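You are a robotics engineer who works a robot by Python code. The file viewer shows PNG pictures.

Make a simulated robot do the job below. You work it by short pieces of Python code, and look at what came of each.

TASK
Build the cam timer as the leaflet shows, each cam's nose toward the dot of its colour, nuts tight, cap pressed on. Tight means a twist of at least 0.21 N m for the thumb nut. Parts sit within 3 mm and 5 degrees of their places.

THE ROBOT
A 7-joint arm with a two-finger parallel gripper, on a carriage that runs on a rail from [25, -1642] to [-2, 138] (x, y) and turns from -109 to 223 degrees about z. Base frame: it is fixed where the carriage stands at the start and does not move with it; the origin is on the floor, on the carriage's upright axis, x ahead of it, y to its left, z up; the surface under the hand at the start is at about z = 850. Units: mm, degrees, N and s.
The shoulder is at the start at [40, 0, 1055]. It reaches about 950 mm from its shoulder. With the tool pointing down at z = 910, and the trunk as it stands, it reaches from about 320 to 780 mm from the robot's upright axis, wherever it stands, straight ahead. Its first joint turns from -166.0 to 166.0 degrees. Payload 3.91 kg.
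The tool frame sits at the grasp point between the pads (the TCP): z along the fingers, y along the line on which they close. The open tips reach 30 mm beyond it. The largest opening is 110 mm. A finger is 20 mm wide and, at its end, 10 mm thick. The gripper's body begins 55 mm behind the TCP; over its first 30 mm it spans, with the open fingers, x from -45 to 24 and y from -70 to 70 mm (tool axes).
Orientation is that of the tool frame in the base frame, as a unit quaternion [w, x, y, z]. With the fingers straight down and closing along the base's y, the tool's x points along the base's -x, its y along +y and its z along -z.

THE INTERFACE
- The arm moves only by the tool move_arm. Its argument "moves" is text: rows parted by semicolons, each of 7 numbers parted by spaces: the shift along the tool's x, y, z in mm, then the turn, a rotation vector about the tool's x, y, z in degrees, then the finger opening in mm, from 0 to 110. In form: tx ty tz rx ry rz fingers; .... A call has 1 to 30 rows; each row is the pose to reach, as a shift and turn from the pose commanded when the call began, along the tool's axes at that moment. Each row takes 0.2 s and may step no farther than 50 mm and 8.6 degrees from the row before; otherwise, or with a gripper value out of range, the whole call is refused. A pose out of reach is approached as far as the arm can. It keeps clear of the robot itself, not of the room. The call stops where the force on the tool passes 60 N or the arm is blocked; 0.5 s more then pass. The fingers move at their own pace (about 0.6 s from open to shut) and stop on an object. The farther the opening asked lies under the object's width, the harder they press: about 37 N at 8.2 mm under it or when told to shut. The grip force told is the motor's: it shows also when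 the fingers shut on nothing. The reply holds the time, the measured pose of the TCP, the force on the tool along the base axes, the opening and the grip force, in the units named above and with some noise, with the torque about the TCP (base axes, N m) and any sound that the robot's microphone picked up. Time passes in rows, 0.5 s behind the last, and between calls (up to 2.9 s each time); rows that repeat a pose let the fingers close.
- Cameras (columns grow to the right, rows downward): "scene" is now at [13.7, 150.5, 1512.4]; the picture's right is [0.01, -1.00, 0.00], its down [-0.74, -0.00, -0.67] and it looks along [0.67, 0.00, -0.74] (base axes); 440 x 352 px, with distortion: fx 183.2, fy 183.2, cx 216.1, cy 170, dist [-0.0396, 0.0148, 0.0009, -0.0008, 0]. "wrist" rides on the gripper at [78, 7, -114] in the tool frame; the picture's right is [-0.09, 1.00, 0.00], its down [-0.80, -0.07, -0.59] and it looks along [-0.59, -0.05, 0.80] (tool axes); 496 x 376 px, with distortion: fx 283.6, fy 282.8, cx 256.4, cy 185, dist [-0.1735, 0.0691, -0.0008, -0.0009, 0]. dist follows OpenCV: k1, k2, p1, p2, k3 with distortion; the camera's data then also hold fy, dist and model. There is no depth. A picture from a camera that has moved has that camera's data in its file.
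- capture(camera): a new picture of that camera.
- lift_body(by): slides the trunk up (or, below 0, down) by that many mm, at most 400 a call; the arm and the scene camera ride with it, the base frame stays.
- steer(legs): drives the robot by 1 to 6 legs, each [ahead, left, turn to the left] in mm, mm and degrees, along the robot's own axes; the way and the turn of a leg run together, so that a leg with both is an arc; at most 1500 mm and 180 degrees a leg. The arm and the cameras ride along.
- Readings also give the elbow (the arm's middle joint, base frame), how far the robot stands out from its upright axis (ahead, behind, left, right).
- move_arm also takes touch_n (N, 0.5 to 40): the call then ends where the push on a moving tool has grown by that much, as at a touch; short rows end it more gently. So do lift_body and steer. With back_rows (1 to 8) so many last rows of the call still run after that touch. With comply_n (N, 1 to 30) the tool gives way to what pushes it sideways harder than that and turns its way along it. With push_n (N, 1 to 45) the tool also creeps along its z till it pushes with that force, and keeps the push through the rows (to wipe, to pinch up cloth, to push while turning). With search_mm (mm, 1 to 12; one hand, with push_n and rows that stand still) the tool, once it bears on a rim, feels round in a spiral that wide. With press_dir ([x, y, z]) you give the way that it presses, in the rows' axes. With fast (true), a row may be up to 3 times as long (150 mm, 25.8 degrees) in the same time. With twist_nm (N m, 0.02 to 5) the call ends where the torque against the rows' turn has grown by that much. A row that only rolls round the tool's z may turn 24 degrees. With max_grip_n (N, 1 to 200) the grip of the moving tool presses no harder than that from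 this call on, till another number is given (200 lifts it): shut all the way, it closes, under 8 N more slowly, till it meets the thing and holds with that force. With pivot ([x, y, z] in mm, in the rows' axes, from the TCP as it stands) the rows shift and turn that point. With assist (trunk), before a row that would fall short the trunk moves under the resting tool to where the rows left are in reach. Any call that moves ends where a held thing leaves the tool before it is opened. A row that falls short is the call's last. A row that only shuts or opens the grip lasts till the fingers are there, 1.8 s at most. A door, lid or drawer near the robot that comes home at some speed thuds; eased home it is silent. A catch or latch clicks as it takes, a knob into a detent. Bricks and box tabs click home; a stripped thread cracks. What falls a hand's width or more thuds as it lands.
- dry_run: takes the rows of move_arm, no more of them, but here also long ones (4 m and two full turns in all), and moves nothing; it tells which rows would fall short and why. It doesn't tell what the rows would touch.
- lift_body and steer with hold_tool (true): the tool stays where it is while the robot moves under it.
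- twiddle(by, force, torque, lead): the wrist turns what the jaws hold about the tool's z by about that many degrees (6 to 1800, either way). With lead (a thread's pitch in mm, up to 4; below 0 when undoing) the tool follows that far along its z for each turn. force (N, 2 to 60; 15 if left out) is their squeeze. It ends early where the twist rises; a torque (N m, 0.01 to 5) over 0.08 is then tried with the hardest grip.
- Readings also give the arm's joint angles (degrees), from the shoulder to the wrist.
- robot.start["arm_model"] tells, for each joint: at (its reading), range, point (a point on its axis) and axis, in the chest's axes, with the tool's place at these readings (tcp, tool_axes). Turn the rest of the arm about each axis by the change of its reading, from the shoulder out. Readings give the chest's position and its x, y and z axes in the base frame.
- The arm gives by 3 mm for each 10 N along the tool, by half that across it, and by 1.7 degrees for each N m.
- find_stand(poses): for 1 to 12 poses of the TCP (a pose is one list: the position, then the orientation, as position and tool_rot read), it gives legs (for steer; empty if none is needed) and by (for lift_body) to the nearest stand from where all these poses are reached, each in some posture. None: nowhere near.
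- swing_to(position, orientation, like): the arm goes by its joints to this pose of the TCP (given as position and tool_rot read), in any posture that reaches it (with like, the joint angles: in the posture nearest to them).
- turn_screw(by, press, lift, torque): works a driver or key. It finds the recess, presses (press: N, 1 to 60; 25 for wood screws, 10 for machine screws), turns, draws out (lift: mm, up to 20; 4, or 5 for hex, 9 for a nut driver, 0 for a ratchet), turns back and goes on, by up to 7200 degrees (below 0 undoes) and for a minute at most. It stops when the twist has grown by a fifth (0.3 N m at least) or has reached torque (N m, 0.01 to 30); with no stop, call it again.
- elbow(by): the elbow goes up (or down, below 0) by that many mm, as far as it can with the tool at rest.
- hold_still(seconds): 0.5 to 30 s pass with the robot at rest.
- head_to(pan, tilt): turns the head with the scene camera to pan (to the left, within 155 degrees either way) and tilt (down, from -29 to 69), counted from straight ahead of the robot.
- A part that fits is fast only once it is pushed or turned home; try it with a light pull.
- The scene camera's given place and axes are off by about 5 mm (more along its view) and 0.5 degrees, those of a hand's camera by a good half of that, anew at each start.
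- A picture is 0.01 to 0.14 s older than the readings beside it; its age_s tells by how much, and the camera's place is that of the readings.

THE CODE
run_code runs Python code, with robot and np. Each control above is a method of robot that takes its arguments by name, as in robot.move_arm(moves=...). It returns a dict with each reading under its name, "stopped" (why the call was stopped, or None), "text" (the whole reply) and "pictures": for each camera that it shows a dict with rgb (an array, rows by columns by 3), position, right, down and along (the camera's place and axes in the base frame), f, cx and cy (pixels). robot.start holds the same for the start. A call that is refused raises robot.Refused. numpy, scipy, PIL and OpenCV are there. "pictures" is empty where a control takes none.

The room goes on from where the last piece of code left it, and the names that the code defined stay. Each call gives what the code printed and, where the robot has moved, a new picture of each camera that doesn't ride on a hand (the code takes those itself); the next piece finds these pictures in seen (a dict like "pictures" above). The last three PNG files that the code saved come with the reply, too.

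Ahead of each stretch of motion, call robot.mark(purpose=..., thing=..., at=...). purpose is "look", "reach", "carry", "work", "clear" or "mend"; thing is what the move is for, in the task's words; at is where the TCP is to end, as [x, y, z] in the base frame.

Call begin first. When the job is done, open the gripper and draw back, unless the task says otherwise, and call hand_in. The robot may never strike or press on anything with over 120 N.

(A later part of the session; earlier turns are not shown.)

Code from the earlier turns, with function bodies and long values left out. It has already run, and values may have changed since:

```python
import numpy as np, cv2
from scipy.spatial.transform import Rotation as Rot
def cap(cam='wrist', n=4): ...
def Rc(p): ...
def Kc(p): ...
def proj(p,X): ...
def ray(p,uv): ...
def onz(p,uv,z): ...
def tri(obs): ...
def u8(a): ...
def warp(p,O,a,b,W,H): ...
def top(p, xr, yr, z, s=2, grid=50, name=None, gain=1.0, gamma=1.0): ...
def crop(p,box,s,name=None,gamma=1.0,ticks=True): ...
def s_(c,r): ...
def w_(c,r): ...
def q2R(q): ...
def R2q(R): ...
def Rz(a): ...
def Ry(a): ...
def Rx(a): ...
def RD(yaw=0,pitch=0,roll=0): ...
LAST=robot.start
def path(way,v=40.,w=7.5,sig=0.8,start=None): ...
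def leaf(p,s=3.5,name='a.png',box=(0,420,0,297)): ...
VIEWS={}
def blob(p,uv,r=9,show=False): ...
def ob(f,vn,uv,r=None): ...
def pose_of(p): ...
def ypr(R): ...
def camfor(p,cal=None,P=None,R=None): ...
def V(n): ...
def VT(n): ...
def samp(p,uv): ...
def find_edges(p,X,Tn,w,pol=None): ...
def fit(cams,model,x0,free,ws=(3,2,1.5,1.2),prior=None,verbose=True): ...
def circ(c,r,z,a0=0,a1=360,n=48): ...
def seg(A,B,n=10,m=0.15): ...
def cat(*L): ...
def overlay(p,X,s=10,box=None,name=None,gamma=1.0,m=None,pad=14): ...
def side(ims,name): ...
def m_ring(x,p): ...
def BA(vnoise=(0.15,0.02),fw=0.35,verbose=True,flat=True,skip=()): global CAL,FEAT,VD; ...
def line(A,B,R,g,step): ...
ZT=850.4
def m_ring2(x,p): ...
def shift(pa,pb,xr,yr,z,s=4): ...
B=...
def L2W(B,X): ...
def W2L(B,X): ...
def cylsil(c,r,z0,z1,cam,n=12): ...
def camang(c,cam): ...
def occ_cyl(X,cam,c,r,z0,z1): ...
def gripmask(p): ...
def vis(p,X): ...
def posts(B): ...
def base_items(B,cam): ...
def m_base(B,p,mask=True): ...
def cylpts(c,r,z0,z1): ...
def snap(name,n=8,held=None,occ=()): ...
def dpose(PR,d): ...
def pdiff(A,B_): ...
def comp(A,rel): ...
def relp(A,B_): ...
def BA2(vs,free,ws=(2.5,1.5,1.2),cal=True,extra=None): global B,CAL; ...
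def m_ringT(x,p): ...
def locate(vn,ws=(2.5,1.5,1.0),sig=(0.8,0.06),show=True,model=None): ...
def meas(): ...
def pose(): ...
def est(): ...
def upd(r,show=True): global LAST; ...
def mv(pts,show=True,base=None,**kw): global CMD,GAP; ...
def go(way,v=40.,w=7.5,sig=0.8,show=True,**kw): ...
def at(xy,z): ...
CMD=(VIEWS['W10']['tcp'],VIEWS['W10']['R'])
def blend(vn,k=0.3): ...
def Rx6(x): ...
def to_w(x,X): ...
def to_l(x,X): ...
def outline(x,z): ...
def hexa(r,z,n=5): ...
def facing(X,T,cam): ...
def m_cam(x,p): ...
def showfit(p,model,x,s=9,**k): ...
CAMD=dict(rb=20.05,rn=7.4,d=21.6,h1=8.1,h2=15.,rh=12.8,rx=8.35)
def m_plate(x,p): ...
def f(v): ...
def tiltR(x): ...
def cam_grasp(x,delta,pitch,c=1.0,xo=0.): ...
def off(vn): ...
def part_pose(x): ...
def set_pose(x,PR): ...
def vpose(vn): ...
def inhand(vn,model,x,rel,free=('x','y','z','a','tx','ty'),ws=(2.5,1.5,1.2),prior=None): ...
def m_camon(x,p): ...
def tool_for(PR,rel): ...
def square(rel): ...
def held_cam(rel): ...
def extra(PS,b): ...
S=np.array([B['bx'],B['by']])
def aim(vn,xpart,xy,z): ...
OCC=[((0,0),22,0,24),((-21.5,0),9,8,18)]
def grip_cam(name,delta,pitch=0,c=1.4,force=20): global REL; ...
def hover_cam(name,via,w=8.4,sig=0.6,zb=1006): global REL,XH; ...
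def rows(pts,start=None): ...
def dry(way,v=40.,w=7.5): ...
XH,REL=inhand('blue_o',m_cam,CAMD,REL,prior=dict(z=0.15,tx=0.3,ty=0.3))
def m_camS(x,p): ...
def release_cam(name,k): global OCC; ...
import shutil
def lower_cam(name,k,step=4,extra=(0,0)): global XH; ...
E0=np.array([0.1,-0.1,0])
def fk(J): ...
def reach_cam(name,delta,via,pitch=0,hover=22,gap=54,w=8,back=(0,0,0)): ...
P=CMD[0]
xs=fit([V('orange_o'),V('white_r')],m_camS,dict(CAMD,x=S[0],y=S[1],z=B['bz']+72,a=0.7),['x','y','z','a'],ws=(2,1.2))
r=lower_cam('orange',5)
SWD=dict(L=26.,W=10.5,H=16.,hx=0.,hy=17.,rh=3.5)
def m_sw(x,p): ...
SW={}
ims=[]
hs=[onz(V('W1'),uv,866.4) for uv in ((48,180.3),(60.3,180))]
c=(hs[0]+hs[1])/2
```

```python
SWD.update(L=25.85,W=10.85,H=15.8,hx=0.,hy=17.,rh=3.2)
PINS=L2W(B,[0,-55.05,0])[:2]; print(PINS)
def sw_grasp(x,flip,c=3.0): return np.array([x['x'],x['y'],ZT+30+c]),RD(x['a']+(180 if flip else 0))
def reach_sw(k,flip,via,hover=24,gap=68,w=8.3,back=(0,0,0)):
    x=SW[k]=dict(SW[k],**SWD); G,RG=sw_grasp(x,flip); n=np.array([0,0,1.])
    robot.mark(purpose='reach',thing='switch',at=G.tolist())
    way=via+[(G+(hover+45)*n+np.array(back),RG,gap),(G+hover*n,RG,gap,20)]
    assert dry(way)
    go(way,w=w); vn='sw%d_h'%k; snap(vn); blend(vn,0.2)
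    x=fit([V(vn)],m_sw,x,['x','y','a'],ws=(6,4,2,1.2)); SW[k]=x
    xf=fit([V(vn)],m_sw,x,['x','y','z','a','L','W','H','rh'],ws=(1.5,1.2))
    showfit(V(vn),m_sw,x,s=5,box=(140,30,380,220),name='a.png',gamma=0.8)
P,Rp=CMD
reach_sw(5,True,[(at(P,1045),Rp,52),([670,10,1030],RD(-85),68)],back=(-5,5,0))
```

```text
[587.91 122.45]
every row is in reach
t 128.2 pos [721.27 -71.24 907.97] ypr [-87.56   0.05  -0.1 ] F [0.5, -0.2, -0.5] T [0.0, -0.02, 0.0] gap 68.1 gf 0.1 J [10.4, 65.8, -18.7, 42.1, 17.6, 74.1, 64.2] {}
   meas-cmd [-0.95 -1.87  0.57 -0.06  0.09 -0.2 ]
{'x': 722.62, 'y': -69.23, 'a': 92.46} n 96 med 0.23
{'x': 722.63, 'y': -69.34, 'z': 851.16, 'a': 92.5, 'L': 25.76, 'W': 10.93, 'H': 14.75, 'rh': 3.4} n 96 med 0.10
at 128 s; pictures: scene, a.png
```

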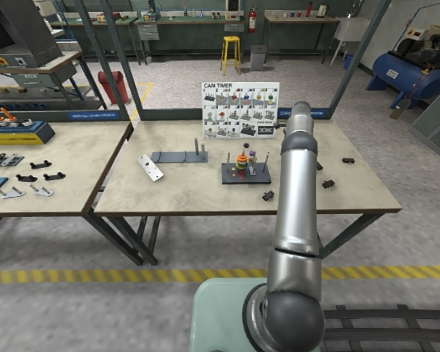

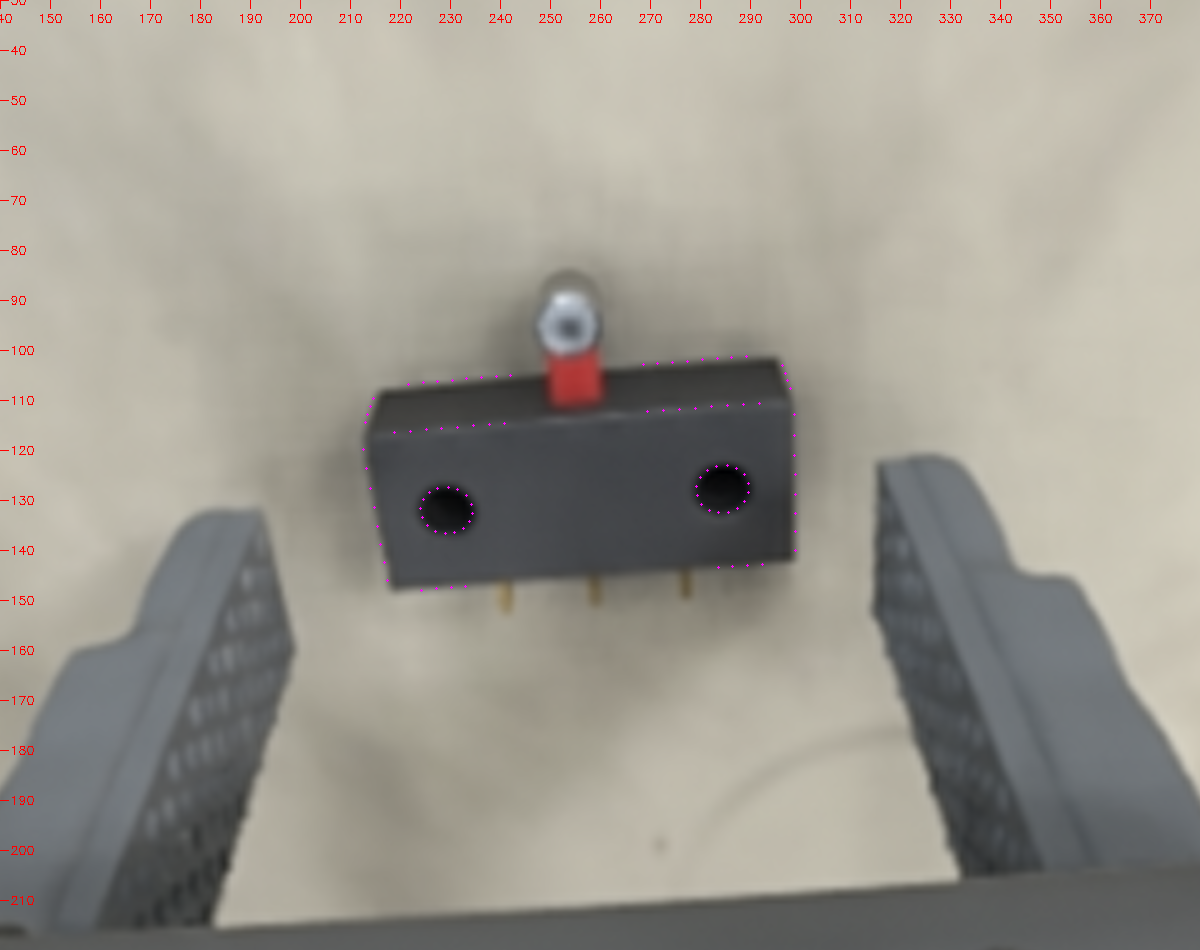

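```python
SWD.update(L=25.85,W=10.95,H=15.7,rh=3.38)
def held_sw(rel):
    X=np.array([[a,b,c] for a in (-19,27) for b in (-27,27) for c in (0,16)],float); X[X[:,0]>20,1]*=0.25; X=np.vstack([X,[[11.5,b,c] for b in (-27,27) for c in (0,16)]])
    return X@rel[1].T+rel[0]
def sq_sw(rel):
    r=square(rel); y=r[1][:,1]; t=np.array([0,np.sign(y[1]),0]); return r[0],Rot.from_rotvec(0.5*np.cross(y,t)).as_matrix()@r[1]
def grip_sw(k,flip,force=20):
    global REL
    x=dict(SW[k],**SWD); vn='sw%d_h'%k; G,RG=sw_grasp(x,flip); G=G+off(vn)
    pts=path([(G,RG,60)],v=9,sig=0.6,start=CMD); mv(pts+[pts[-1],(G,RG,0),(G,RG,0)],max_grip_n=force)
    vg='sw%d_g'%k; snap(vg); blend(vg,0.2); p=VIEWS[vg]; p['tcp']=0.5*(p['tcp']+G-off(vn))
    y=fit([V(vg)],m_sw,x,['x','y','a'],ws=(3,2,1.2)); y2=fit([V(vg)],m_sw,y,['x','y','z','a','L','W','rh'],ws=(1.5,1.2))
    y=fit([V(vg)],m_sw,dict(y,z=ZT+0.5*np.clip(y2['z']-ZT,-1.5,1.5)),['x','y','a'],ws=(1.2,),verbose=False)
    REL=sq_sw(relp(vpose(vg),part_pose(y))); print('REL',REL[0],np.degrees(np.arctan2(REL[1][1,0],abs(REL[1][0,0])))); showfit(V(vg),m_sw,y,s=5,box=(140,30,380,220),name='b.png',gamma=0.8)
    assert 49<LAST['finger_gap']<52.5
def look_sw(k,suffix='_o'):
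    global XH
    vn='sw%d'%k+suffix; snap(vn,held=held_sw(REL),occ=OCC); locate(vn,ws=(4,2.5,1.5,1))
    XH,r=inhand(vn,m_sw,SWD,REL,free=('x','y','z','a'),prior=dict(z=0.1)); XH['vn']=vn
    print('off pins',XH['x']-PINS[0],XH['y']-PINS[1],'yaw err',(XH['a']-90-B['ba']+180)%360-180,'tilt',XH['tx'],XH['ty'])
    X,T,m=m_base(B,V(vn)); X2,_,m2=m_sw(XH,V(vn)); overlay(V(vn),np.vstack([X,X2]),s=4,box=(60,0,460,220),m=np.r_[m,m2],name='a.png',gamma=0.8)
def hover_sw(k,via,w=8.3,sig=0.8,zb=985):
    Pp,Rp=tool_for((at(PINS,zb),Rz(90+B['ba'])),REL); Pp=Pp+np.array([0,0,1.0])
    way=via(Pp,Rp)+[(Pp,Rp,0,8)]
    print('rows',len(path(way,40,w,sig,start=CMD))); assert dry(way)
    robot.mark(purpose='carry',thing='switch',at=(Pp-np.array([0,0,60])).tolist())
    go(way,w=w,sig=sig); look_sw(k)
grip_sw(5,True)
P=CMD[0]
hover_sw(5,lambda Pp,Rp:[(P+np.array([-6,6,50]),CMD[1],0),([675,5,1020],Rp,0),([610,98,1045],Rp,0),(Pp+np.array([2,-2,12]),Rp,0)])
```

```text
t 130.3 pos [723.43 -68.26 882.1 ] ypr [-87.51  -0.    -0.12] F [-0.5, -0.4, -0.7] T [-0.01, -0.04, 0.02] gap 51.6 gf 18.5 J [10.3, 67.7, -18.4, 42.7, 17.8, 71.7, 64.2] {'mean force': [0.07, 0.26, 0.05]}
   meas-cmd [ 0.05 -0.53 -0.84 -0.    0.12  0.03]
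{'x': 723.05, 'y': -70.51, 'a': 92.73} n 71 med 0.18
{'x': 723.04, 'y': -70.08, 'z': 851.14, 'a': 92.67, 'L': 41.6, 'W': 10.82, 'rh': 3.45} n 63 med 0.17
REL [-1.61  0.02 32.06] -0.12289314319203622
rows 12
every row is in reach
t 133.1 pos [ 589.81  124.37 1016.71] ypr [-89.33   0.09  -0.02] F [0.0, -0.9, -0.6] T [0.01, -0.02, -0.01] gap 51.6 gf 17.8 J [-13.8, 30.8, -21.1, 90.3, 12.0, 61.2, 78.9] {}
   meas-cmd [ 1.94  0.31 -1.35 -0.09  0.02  0.06]
sw5_o true [ 588.77  124.14 1016.52] [-89.41   0.03  -0.04] -cmd [ 0.9   0.08 -1.54 -0.04  0.04 -0.02] n 111 med 0.23
{'x': 588.78, 'y': 122.57, 'z': 984.49, 'a': 90.74} n 72 med 0.22
  in hand [-1.55  0.02 32.03] change [ 0.05  0.   -0.03  0.    0.   -0.03]
off pins 0.8755571171953989 0.11796099939375893 yaw err 0.0027923192049854606 tilt -0.036379004228412 0.03722754803809204
at 133 s; pictures: scene, b.png, a.png
```

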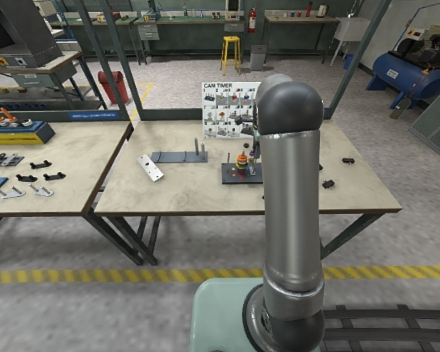

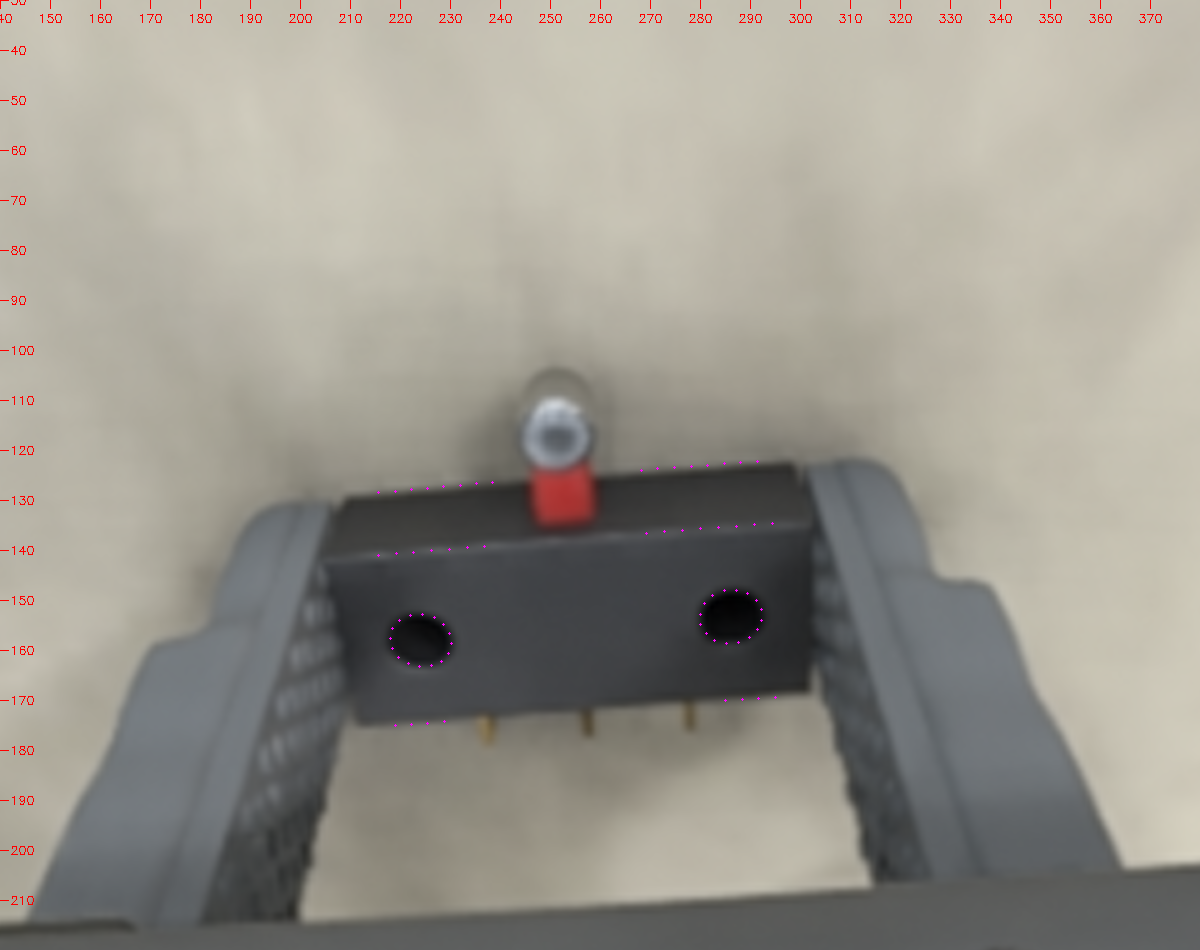

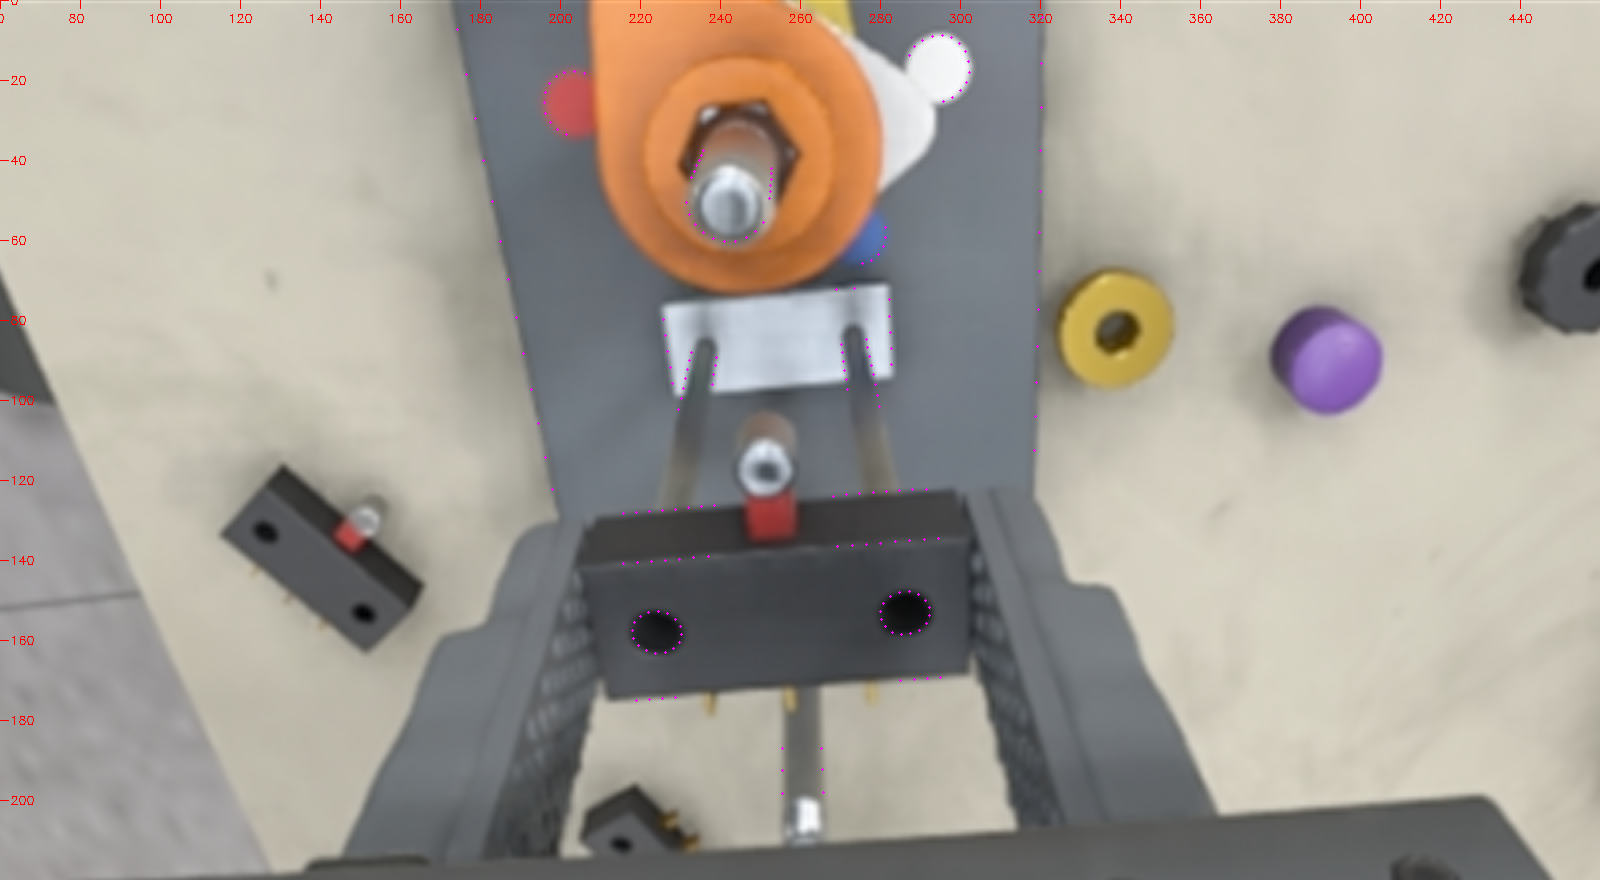

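```python
def lower_sw(k,lev,touch=8,trust=0.65):
    global XD
    p=VIEWS[XH['vn']]; Rp=CMD[1]; seat=B['bz']+8+16*lev; zend=max(935-REL[0][2],seat+1.0)
    ya=(90+B['ba']-XH['a']+180)%360-180; Rp=Rz(0.8*ya)@Rp
    d=at(PINS-np.array([XH['x'],XH['y']]),0)+(1-trust)*(p['tcp']-p['cmd'][0]-E0)*np.array([1,1,0])
    f=lambda z: p['cmd'][0]+d+np.array([0,0,z-XH['z']])
    pts=[(f(982),Rp,0)]+line(f(982),f(972),Rp,0,2)+line(f(972),f(zend),Rp,0,4.5)
    r=mv(pts,touch_n=touch)
    vn='sw%d_d'%k; snap(vn,held=held_sw(REL),occ=OCC); locate(vn)
    XD,_=inhand(vn,m_sw,dict(SWD,pins=979-zend-16),REL,free=('x','y','z','a'),prior=dict(z=0.3)); print('off pins',XD['x']-PINS[0],XD['y']-PINS[1],'above seat',XD['z']-seat)
    showfit(V(vn),m_sw,XD,s=5,box=(140,30,380,220),name='a.png',gamma=0.8)
    return r
def m_swS(x,p):
    X,T,m=m_sw(x,p); cam=W2L(B,p['position']); XL=W2L(B,X)
    for c,r,z0,z1 in p['occ']:
        if c[1]>-30: m=m*~occ_cyl(XL,cam,c,r,z0,z1)
    m=m*~occ_cyl(XL,cam,(0,-108),5.5,0,122)*~occ_cyl(XL,cam,(0,0),6.5,0,133)
    return X,T,m
def release_sw(k,lev):
    global OCC
    robot.mark(purpose='clear',thing='switch',at=at(CMD[0],1040).tolist())
    mv([(CMD[0],CMD[1],60)])
    h=24+16*lev; OCC=[o for o in OCC if o[0][1]>-30]+[((xx,-55),15.5,0,h) for xx in (-17,-6,6,17)]+[((0,-34),7,8,h),((0,-68),13,8,h)]
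    vn='sw%d_r'%k; snap(vn,occ=OCC); locate(vn)
    xs=fit([V(vn)],m_swS,dict(SWD,x=PINS[0],y=PINS[1],z=B['bz']+8+16*lev,a=90+B['ba'],pins=113-h),['x','z','a'],ws=(3,2,1.2)); print('seat',xs['z']-B['bz'],'wanted',8+16*lev)
    showfit(V(vn),m_swS,xs,s=5,box=(140,30,380,220),name='b.png',gamma=0.8)
r=lower_sw(5,0)
if not r['stopped']: release_sw(5,0)
```

```text
t 137.9 pos [587.48 122.95 936.12] ypr [-89.36   0.03   0.11] F [3.7, 0.9, 0.5] T [0.04, -0.04, 0.03] gap 51.6 gf 17.6 J [-12.5, 36.4, -19.4, 95.0, 14.6, 50.9, 76.8] {}
   meas-cmd [ 0.21 -1.06 -0.39 -0.03 -0.11  0.03]
sw5_d true [587.38 123.13 935.89] [-89.38   0.02   0.06] -cmd [ 0.11 -0.87 -0.62 -0.02 -0.06  0.01] n 51 med 0.12
{'x': 704.77, 'y': 125.01, 'z': 903.83, 'a': 88.73} n 11 med 0.10
  in hand [  0.63 117.37  32.19] change [  2.24 117.35   0.13  -0.     0.     2.  ]
off pins 116.86110982170692 2.5563799341286426 above seat 29.98619001580869
t 138.5 pos [586.64 122.45 935.27] ypr [-89.31   0.09   0.09] F [0.2, 0.4, -0.6] T [0.0, 0.01, 0.02] gap 59.6 gf 0.0 J [-12.5, 36.4, -19.3, 95.3, 14.6, 50.7, 76.7] {'mean force': [1.14, 0.36, 0.72]}
   meas-cmd [-0.63 -1.55 -1.24 -0.1  -0.09  0.08]
sw5_r true [586.28 122.94 934.77] [-89.4    0.07   0.03] -cmd [-1.   -1.06 -1.74 -0.08 -0.03 -0.01] n 85 med 0.16
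{'x': 588.46, 'z': 874.19, 'a': 89.48} n 6 med 0.03
seat 8.346841988884194 wanted 8
at 139 s; pictures: scene, a.png, b.png
```

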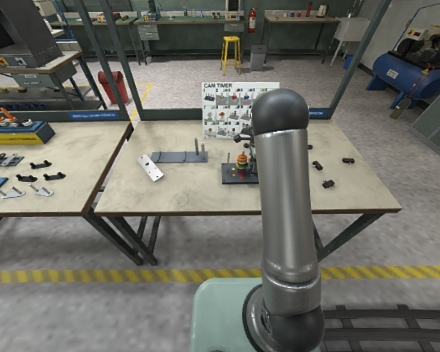

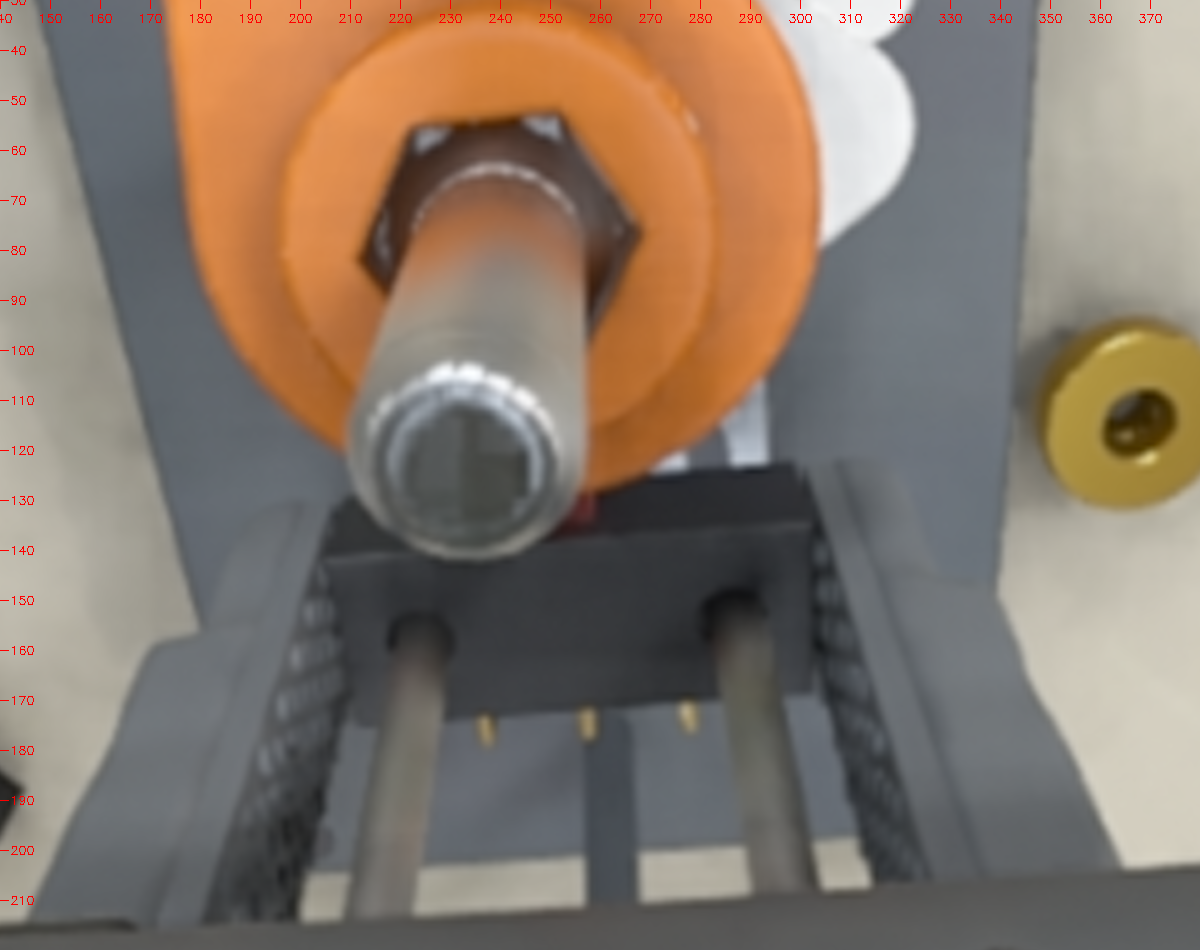

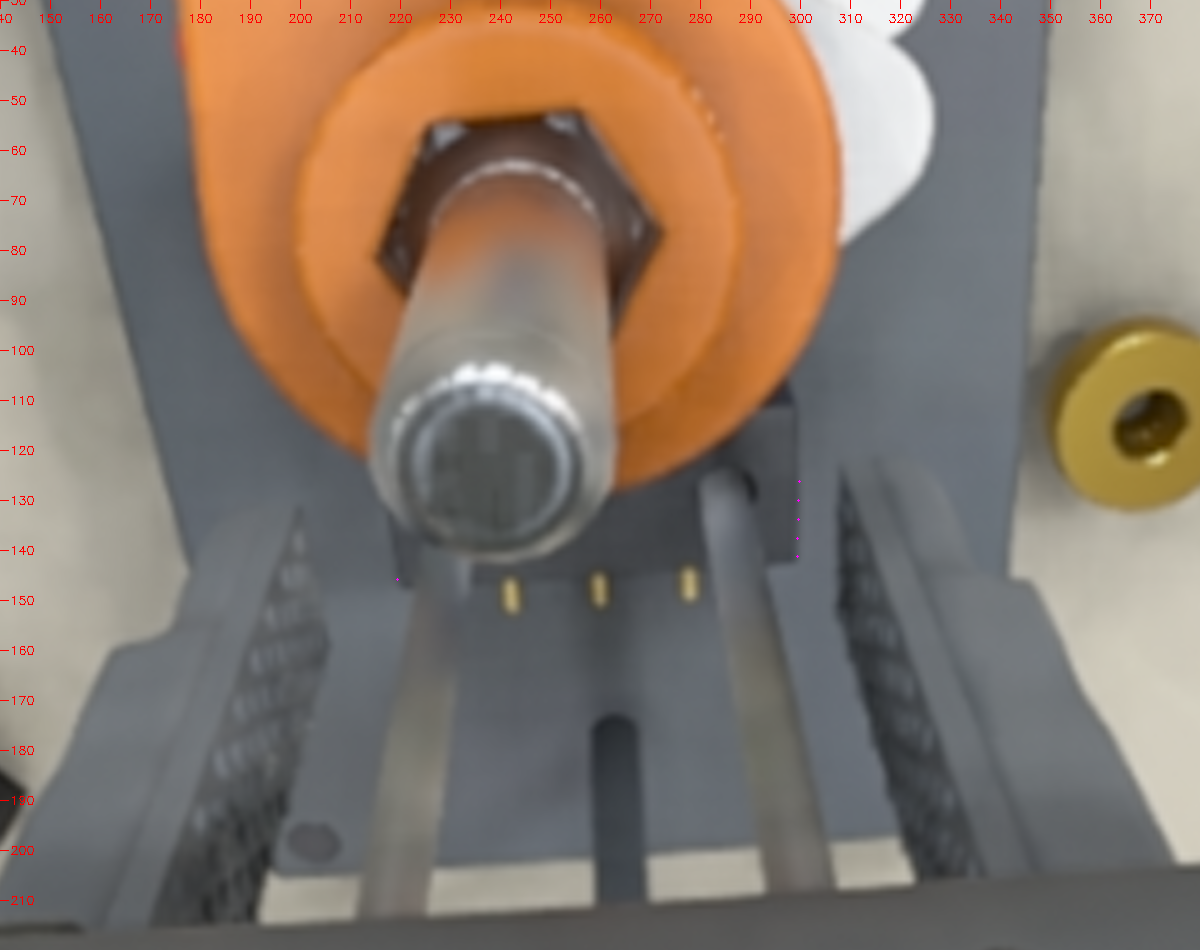

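```python
P,Rp=CMD
reach_sw(4,True,[(at(P,1035),Rp,62),([620,-100,1030],RD(-78),68)])
```

```text
every row is in reach
t 142.2 pos [ 637.07 -214.36  908.2 ] ypr [-74.2    0.06  -0.19] F [0.1, 0.4, 0.4] T [-0.02, 0.03, -0.01] gap 68.7 gf 0.1 J [23.1, 60.6, -17.0, 52.6, 15.7, 68.7, 36.8] {}
   meas-cmd [ 0.01 -0.71  0.8  -0.11  0.16 -0.18]
{'x': 638.46, 'y': -213.39, 'a': 105.87} n 96 med 0.14
{'x': 638.47, 'y': -213.39, 'z': 851.17, 'a': 105.89, 'L': 25.76, 'W': 10.9, 'H': 14.86, 'rh': 3.36} n 96 med 0.09
at 142 s; pictures: scene, a.png
```

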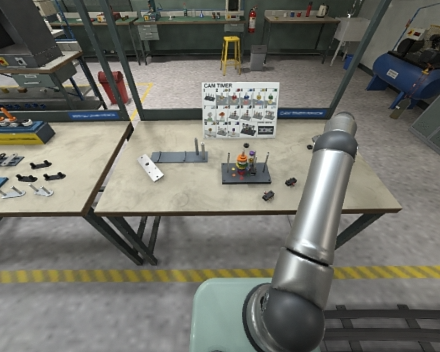

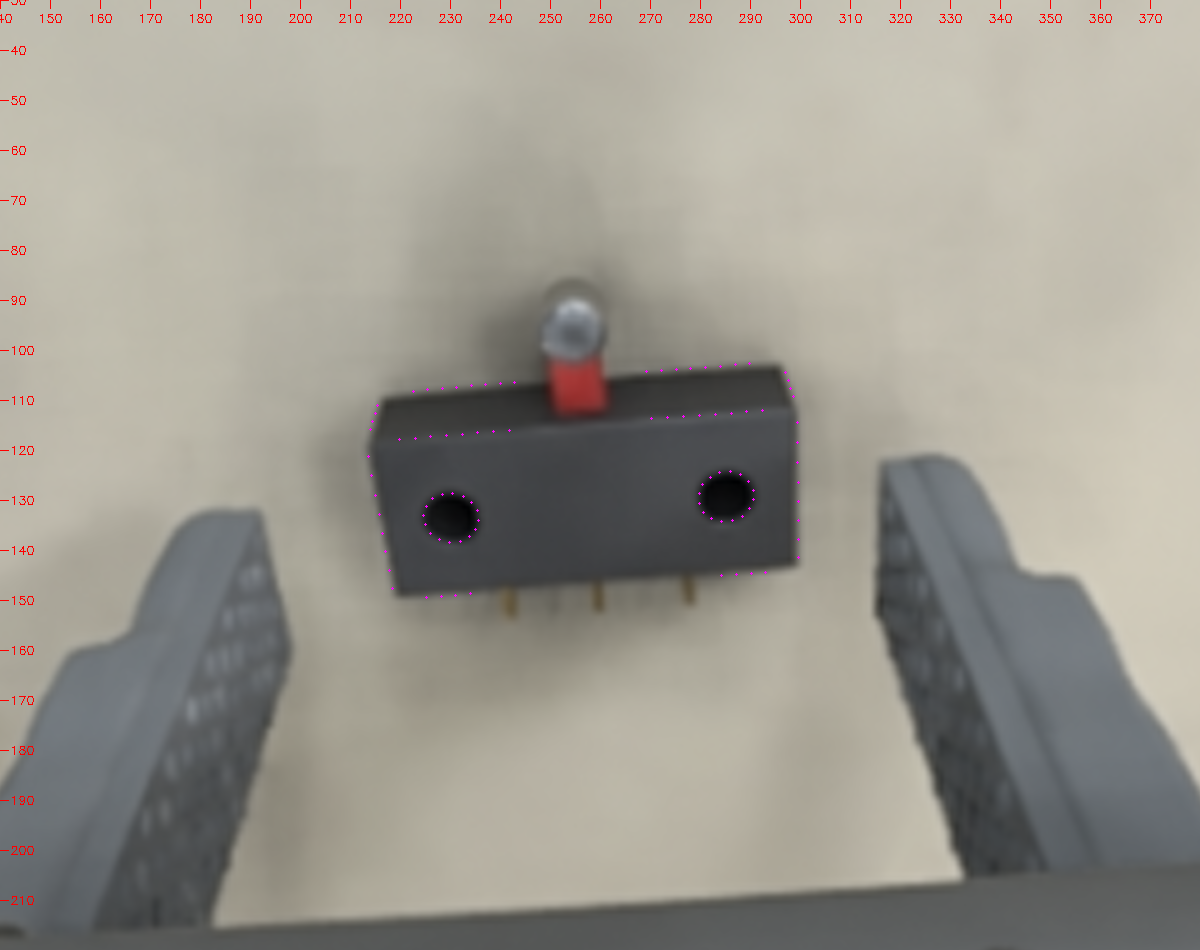

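```python
grip_sw(4,True)
P=CMD[0]
hover_sw(4,lambda Pp,Rp:[(P+np.array([-2,8,50]),CMD[1],0),([620,-70,1025],RD(-82),0),([595,85,1045],Rp,0),(Pp+np.array([1,-2,12]),Rp,0)])
xs=fit([V('sw4_o')],m_swS,dict(SWD,x=PINS[0],y=PINS[1],z=B['bz']+8,a=90+B['ba'],pins=89),['x','y','z','a'],ws=(3,2,1.2)); print('seat',xs['z']-B['bz'])
showfit(V('sw4_o'),m_swS,xs,s=10,name='c.png',gamma=0.7)
```

```text
t 144.5 pos [ 637.78 -213.78  882.52] ypr [-74.17   0.07  -0.2 ] F [-0.1, 1.0, -0.3] T [0.03, 0.0, -0.01] gap 51.6 gf 18.2 J [23.0, 62.4, -16.7, 53.1, 15.9, 66.4, 36.8] {'mean force': [-0.08, -0.07, 0.21]}
   meas-cmd [-0.67 -0.96 -0.24 -0.12  0.18 -0.05]
{'x': 638.37, 'y': -214.26, 'a': 105.96} n 71 med 0.16
{'x': 638.36, 'y': -214.24, 'z': 850.46, 'a': 105.92, 'L': 4.0, 'W': 8.96, 'rh': 3.42} n 33 med 0.13
REL [-0.74  0.05 32.56] -0.06129549491687776
rows 15
every row is in reach
t 147.9 pos [ 587.9   122.31 1019.11] ypr [-89.21   0.2   -0.08] F [-0.5, 0.3, 0.0] T [0.03, -0.03, 0.01] gap 51.6 gf 17.7 J [-14.7, 30.9, -22.7, 90.4, 12.8, 61.4, 78.0] {}
   meas-cmd [ 0.05 -0.92  0.55 -0.14  0.08  0.12]
sw4_o true [ 587.54  122.15 1018.25] [-89.27   0.09  -0.07] -cmd [-0.31 -1.07 -0.3  -0.04  0.07  0.06] n 83 med 0.23
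{'x': 587.53, 'y': 121.38, 'z': 985.7, 'a': 90.75} n 72 med 0.26
  in hand [-0.72  0.02 32.55] change [ 0.02 -0.04 -0.    0.    0.    0.04]
off pins -0.37941553769019265 -1.0730614366216855 yaw err 0.011828031382520976 tilt -0.040175682914113706 0.06721652478585426
{'x': 588.55, 'y': 122.69, 'z': 876.63, 'a': 89.55} n 48 med 0.17
seat 10.792587235990368
at 148 s; pictures: scene, b.png, a.png, c.png
```

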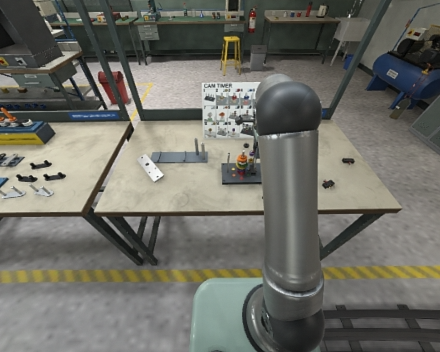

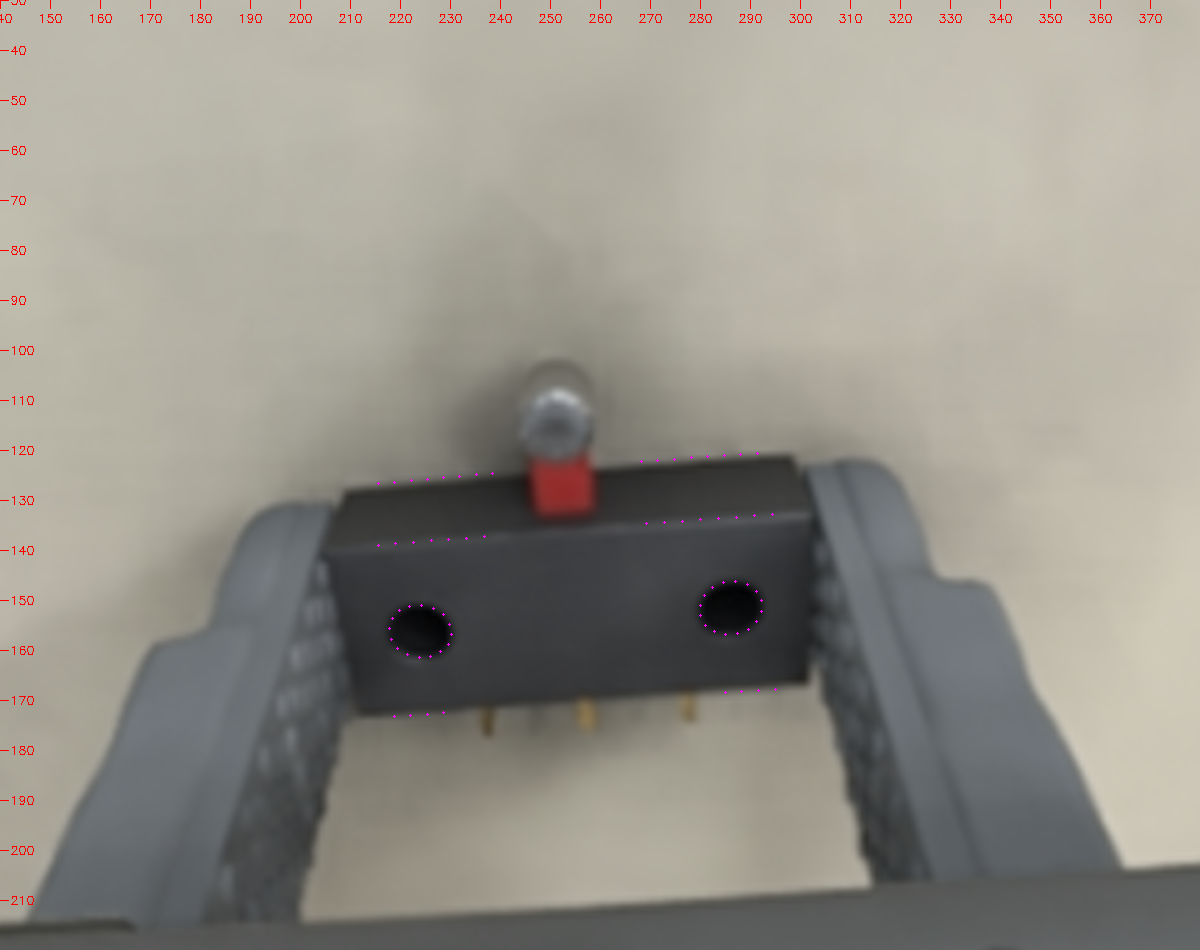

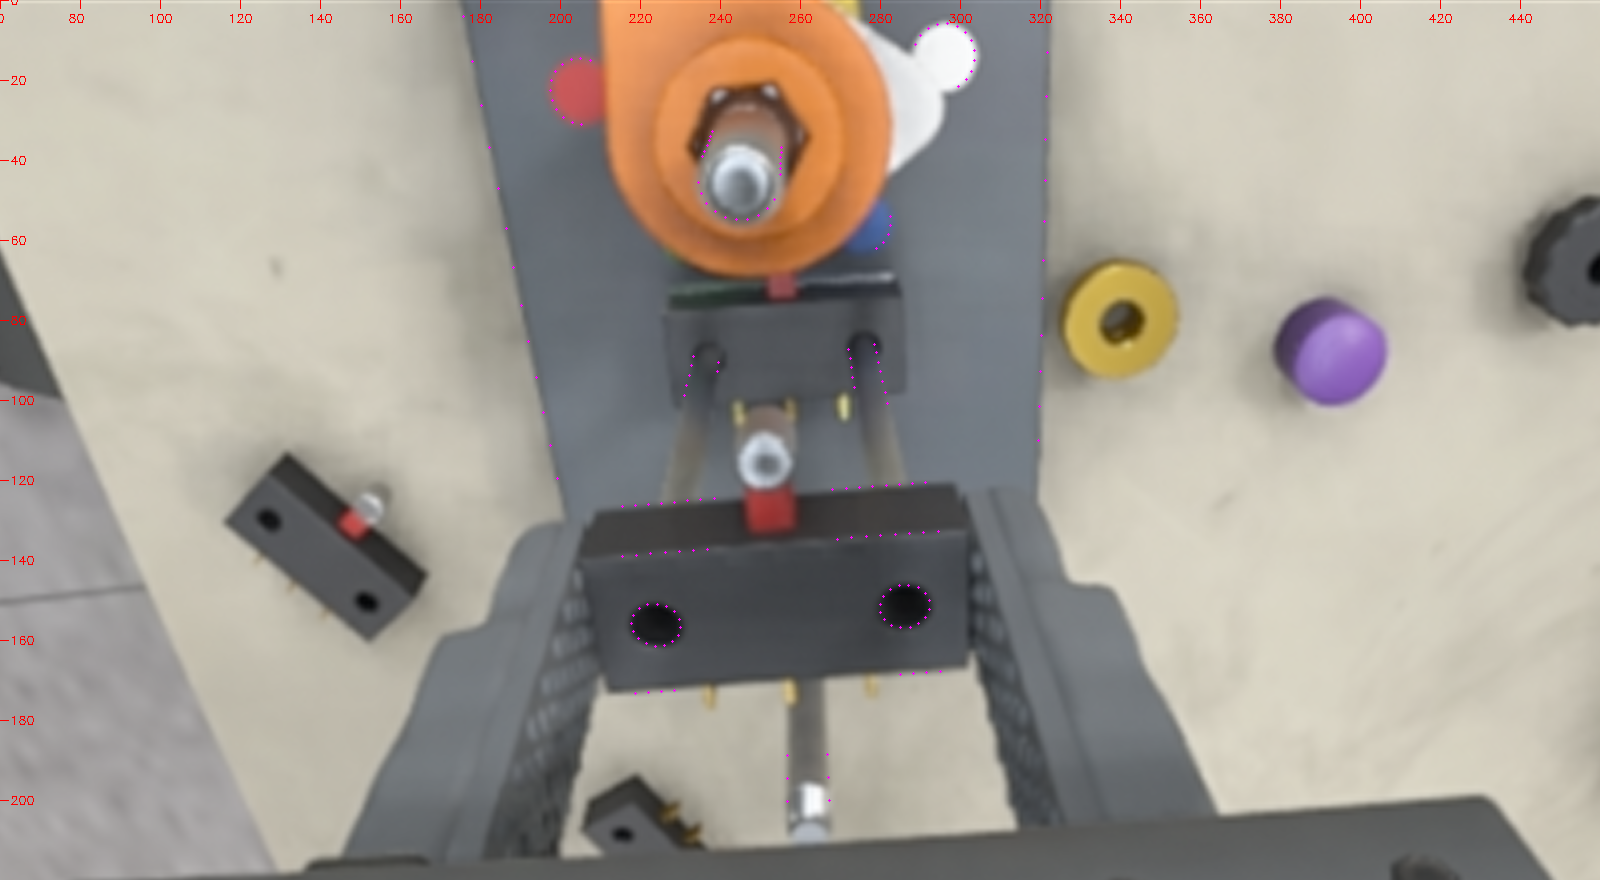

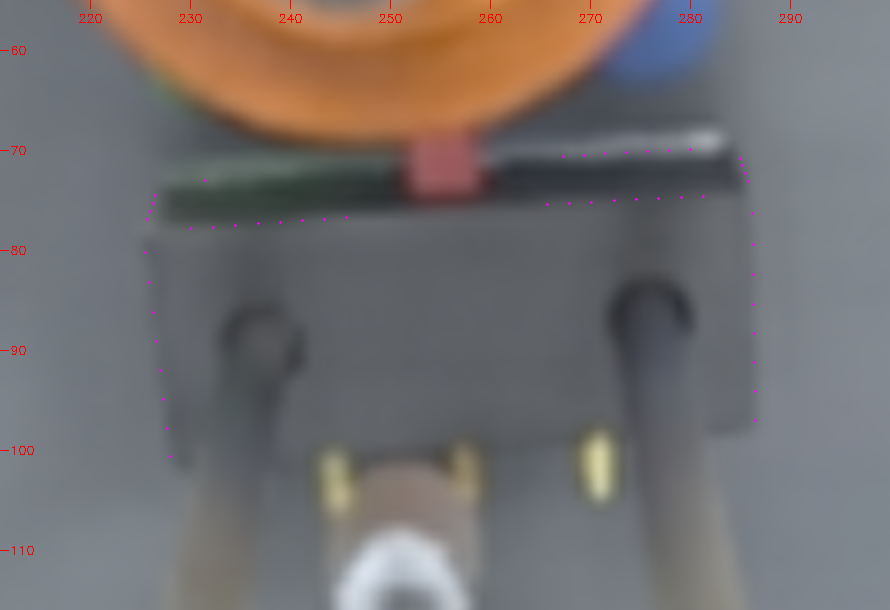

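```python
xs=fit([V('sw4_o'),V('sw5_r')],m_swS,dict(SWD,x=PINS[0],y=PINS[1],z=B['bz']+8,a=90+B['ba'],pins=89),['x','y','z','a','L'],ws=(2,1.2)); print('seat',xs['z']-B['bz'])
def lower_sw(k,lev,touch=8,trust=0.65):
    p=VIEWS[XH['vn']]; Rp=CMD[1]; seat=B['bz']+8+16*lev; zend=max(935-REL[0][2],seat+1.0)
    ya=(90+B['ba']-XH['a']+180)%360-180; Rp=Rz(0.8*ya)@Rp
    d=at(PINS-np.array([XH['x'],XH['y']]),0); e=(p['tcp']-p['cmd'][0]-E0)*np.array([1,1,0])
    f=lambda z: p['cmd'][0]+d+np.array([0,0,z-XH['z']])+e*np.interp(z,[930,975,982],[0.8,1-trust,0.6*(1-trust)])
    zs=[982,980,978,976,974,972]+list(np.linspace(972,zend,int(np.ceil((972-zend)/4.5))+1)[1:])
    r=mv([(f(z),Rp,0) for z in zs],touch_n=touch)
    vn='sw%d_d'%k; snap(vn,held=held_sw(REL),occ=OCC); locate(vn)
    XD=set_pose(SWD,comp(vpose(vn),REL)); print('off pins',XD['x']-PINS[0],XD['y']-PINS[1],'above seat',XD['z']-seat)
    showfit(V(vn),m_sw,XD,s=5,box=(140,30,380,220),name='a.png',gamma=0.8)
    return r
E0=np.array([-0.6,-0.9,0])
r=lower_sw(4,1)
if not r['stopped']: release_sw(4,1)
```

```text
{'x': 588.33, 'y': 120.16, 'z': 867.22, 'a': 89.63, 'L': 26.89} n 53 med 0.12
seat 1.383041575334346
t 152.7 pos [588.38 123.88 934.23] ypr [-89.17   0.17  -0.16] F [0.1, 0.5, -0.6] T [0.01, -0.04, -0.01] gap 51.6 gf 17.7 J [-13.5, 37.1, -20.6, 94.6, 15.5, 51.3, 76.0] {}
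   meas-cmd [-0.08 -0.28 -1.07 -0.12  0.16  0.17]
sw4_d true [588.35 123.44 934.11] [-89.29   0.06  -0.11] -cmd [-0.11 -0.72 -1.19 -0.01  0.11  0.05] n 53 med 0.16
off pins 0.44588849373451467 0.2121848209066428 above seat 11.710482913464602
t 153.3 pos [588.38 123.98 934.23] ypr [-89.17   0.17  -0.16] F [1.2, 0.1, 0.0] T [0.01, -0.01, 0.04] gap 59.6 gf 0.0 J [-13.5, 37.1, -20.6, 94.6, 15.5, 51.3, 76.0] {'mean force': [-0.17, 0.24, -0.01]}
   meas-cmd [-0.08 -0.18 -1.07 -0.12  0.16  0.17]
sw4_r true [588.29 123.58 934.  ] [-89.3    0.08  -0.12] -cmd [-0.16 -0.58 -1.3  -0.02  0.12  0.04] n 75 med 0.20
{'x': 588.32, 'z': 890.36, 'a': 91.01} n 12 med 0.04
seat 24.522169550340436 wanted 24
at 153 s; pictures: scene, a.png, b.png
```

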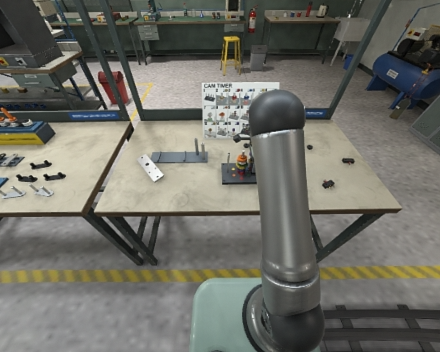

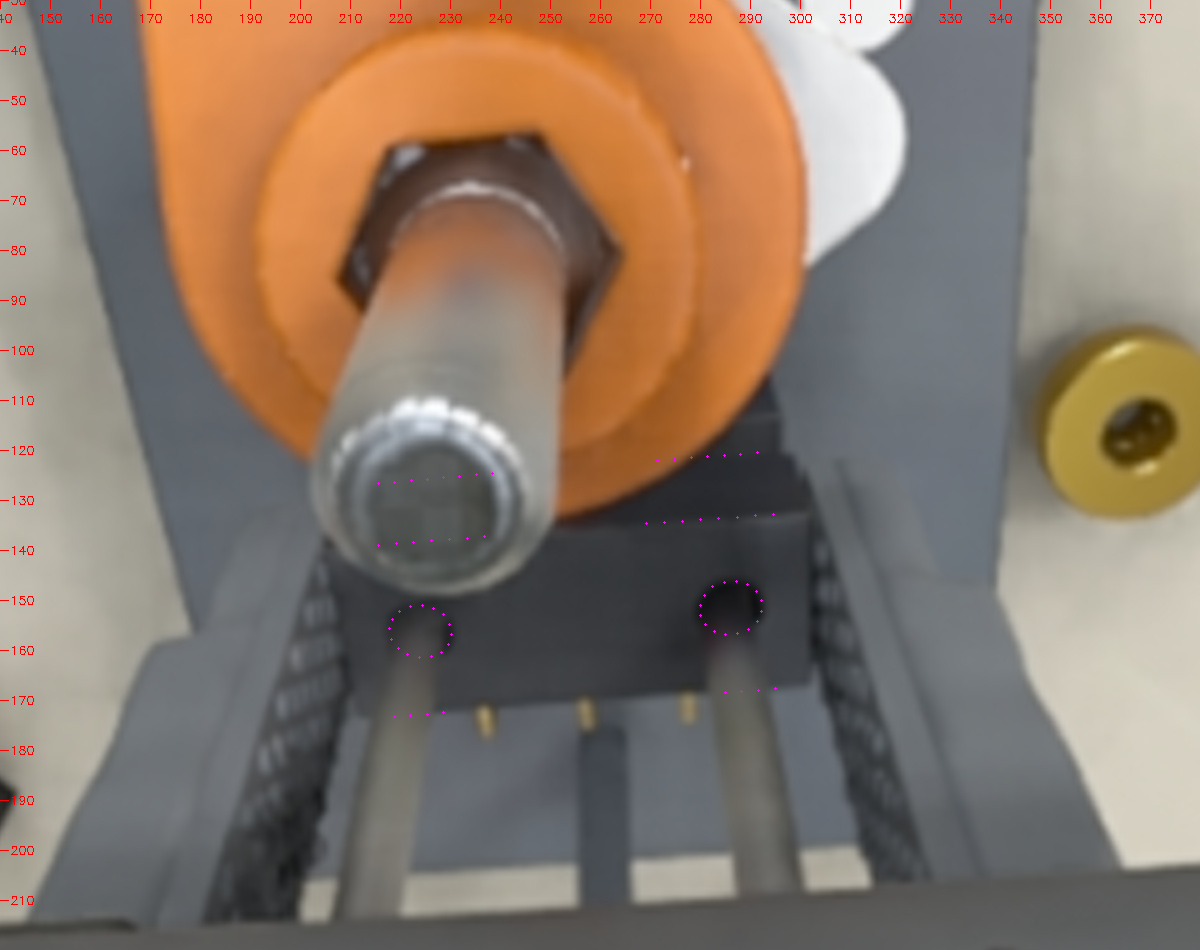

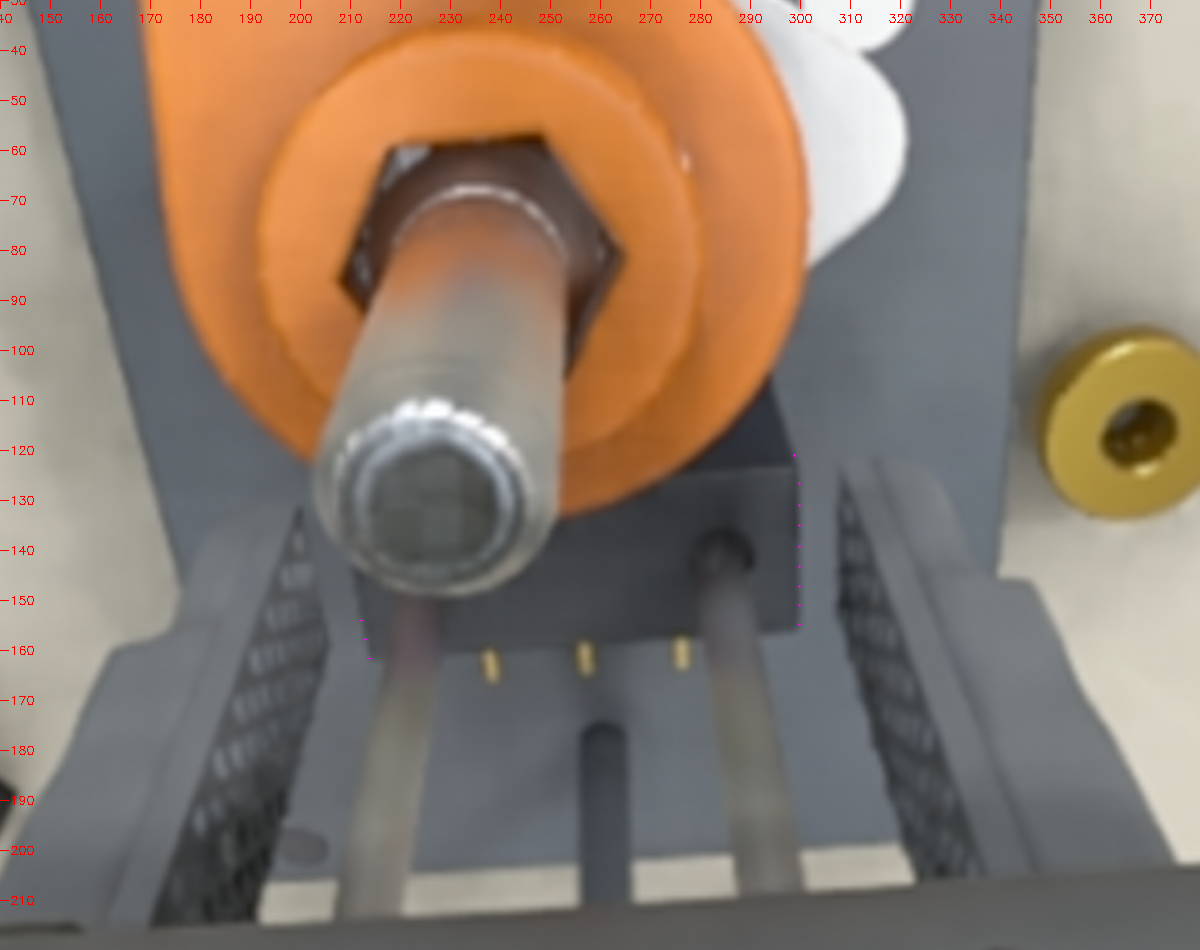

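```python
P,Rp=CMD
reach_sw(2,True,[(at(P,1035),Rp,62),([555,10,1035],RD(-10),68),([536,-45,1000],RD(24),68)])
```

```text
every row is in reach
t 158.0 pos [534.06 -51.31 907.01] ypr [29.16 -0.31  0.23] F [0.1, 0.5, -0.5] T [-0.01, -0.03, -0.01] gap 67.6 gf 0.1 J [20.2, 35.7, -0.8, 99.9, 0.5, 44.8, -50.3] {}
   meas-cmd [ 0.92 -0.64 -0.39  0.05  0.39 -0.13]
{'x': 533.67, 'y': -50.87, 'a': -150.57} n 96 med 0.12
{'x': 533.72, 'y': -50.85, 'z': 850.06, 'a': -150.59, 'L': 25.89, 'W': 10.76, 'H': 15.89, 'rh': 3.43} n 96 med 0.06
at 158 s; pictures: scene, a.png
```

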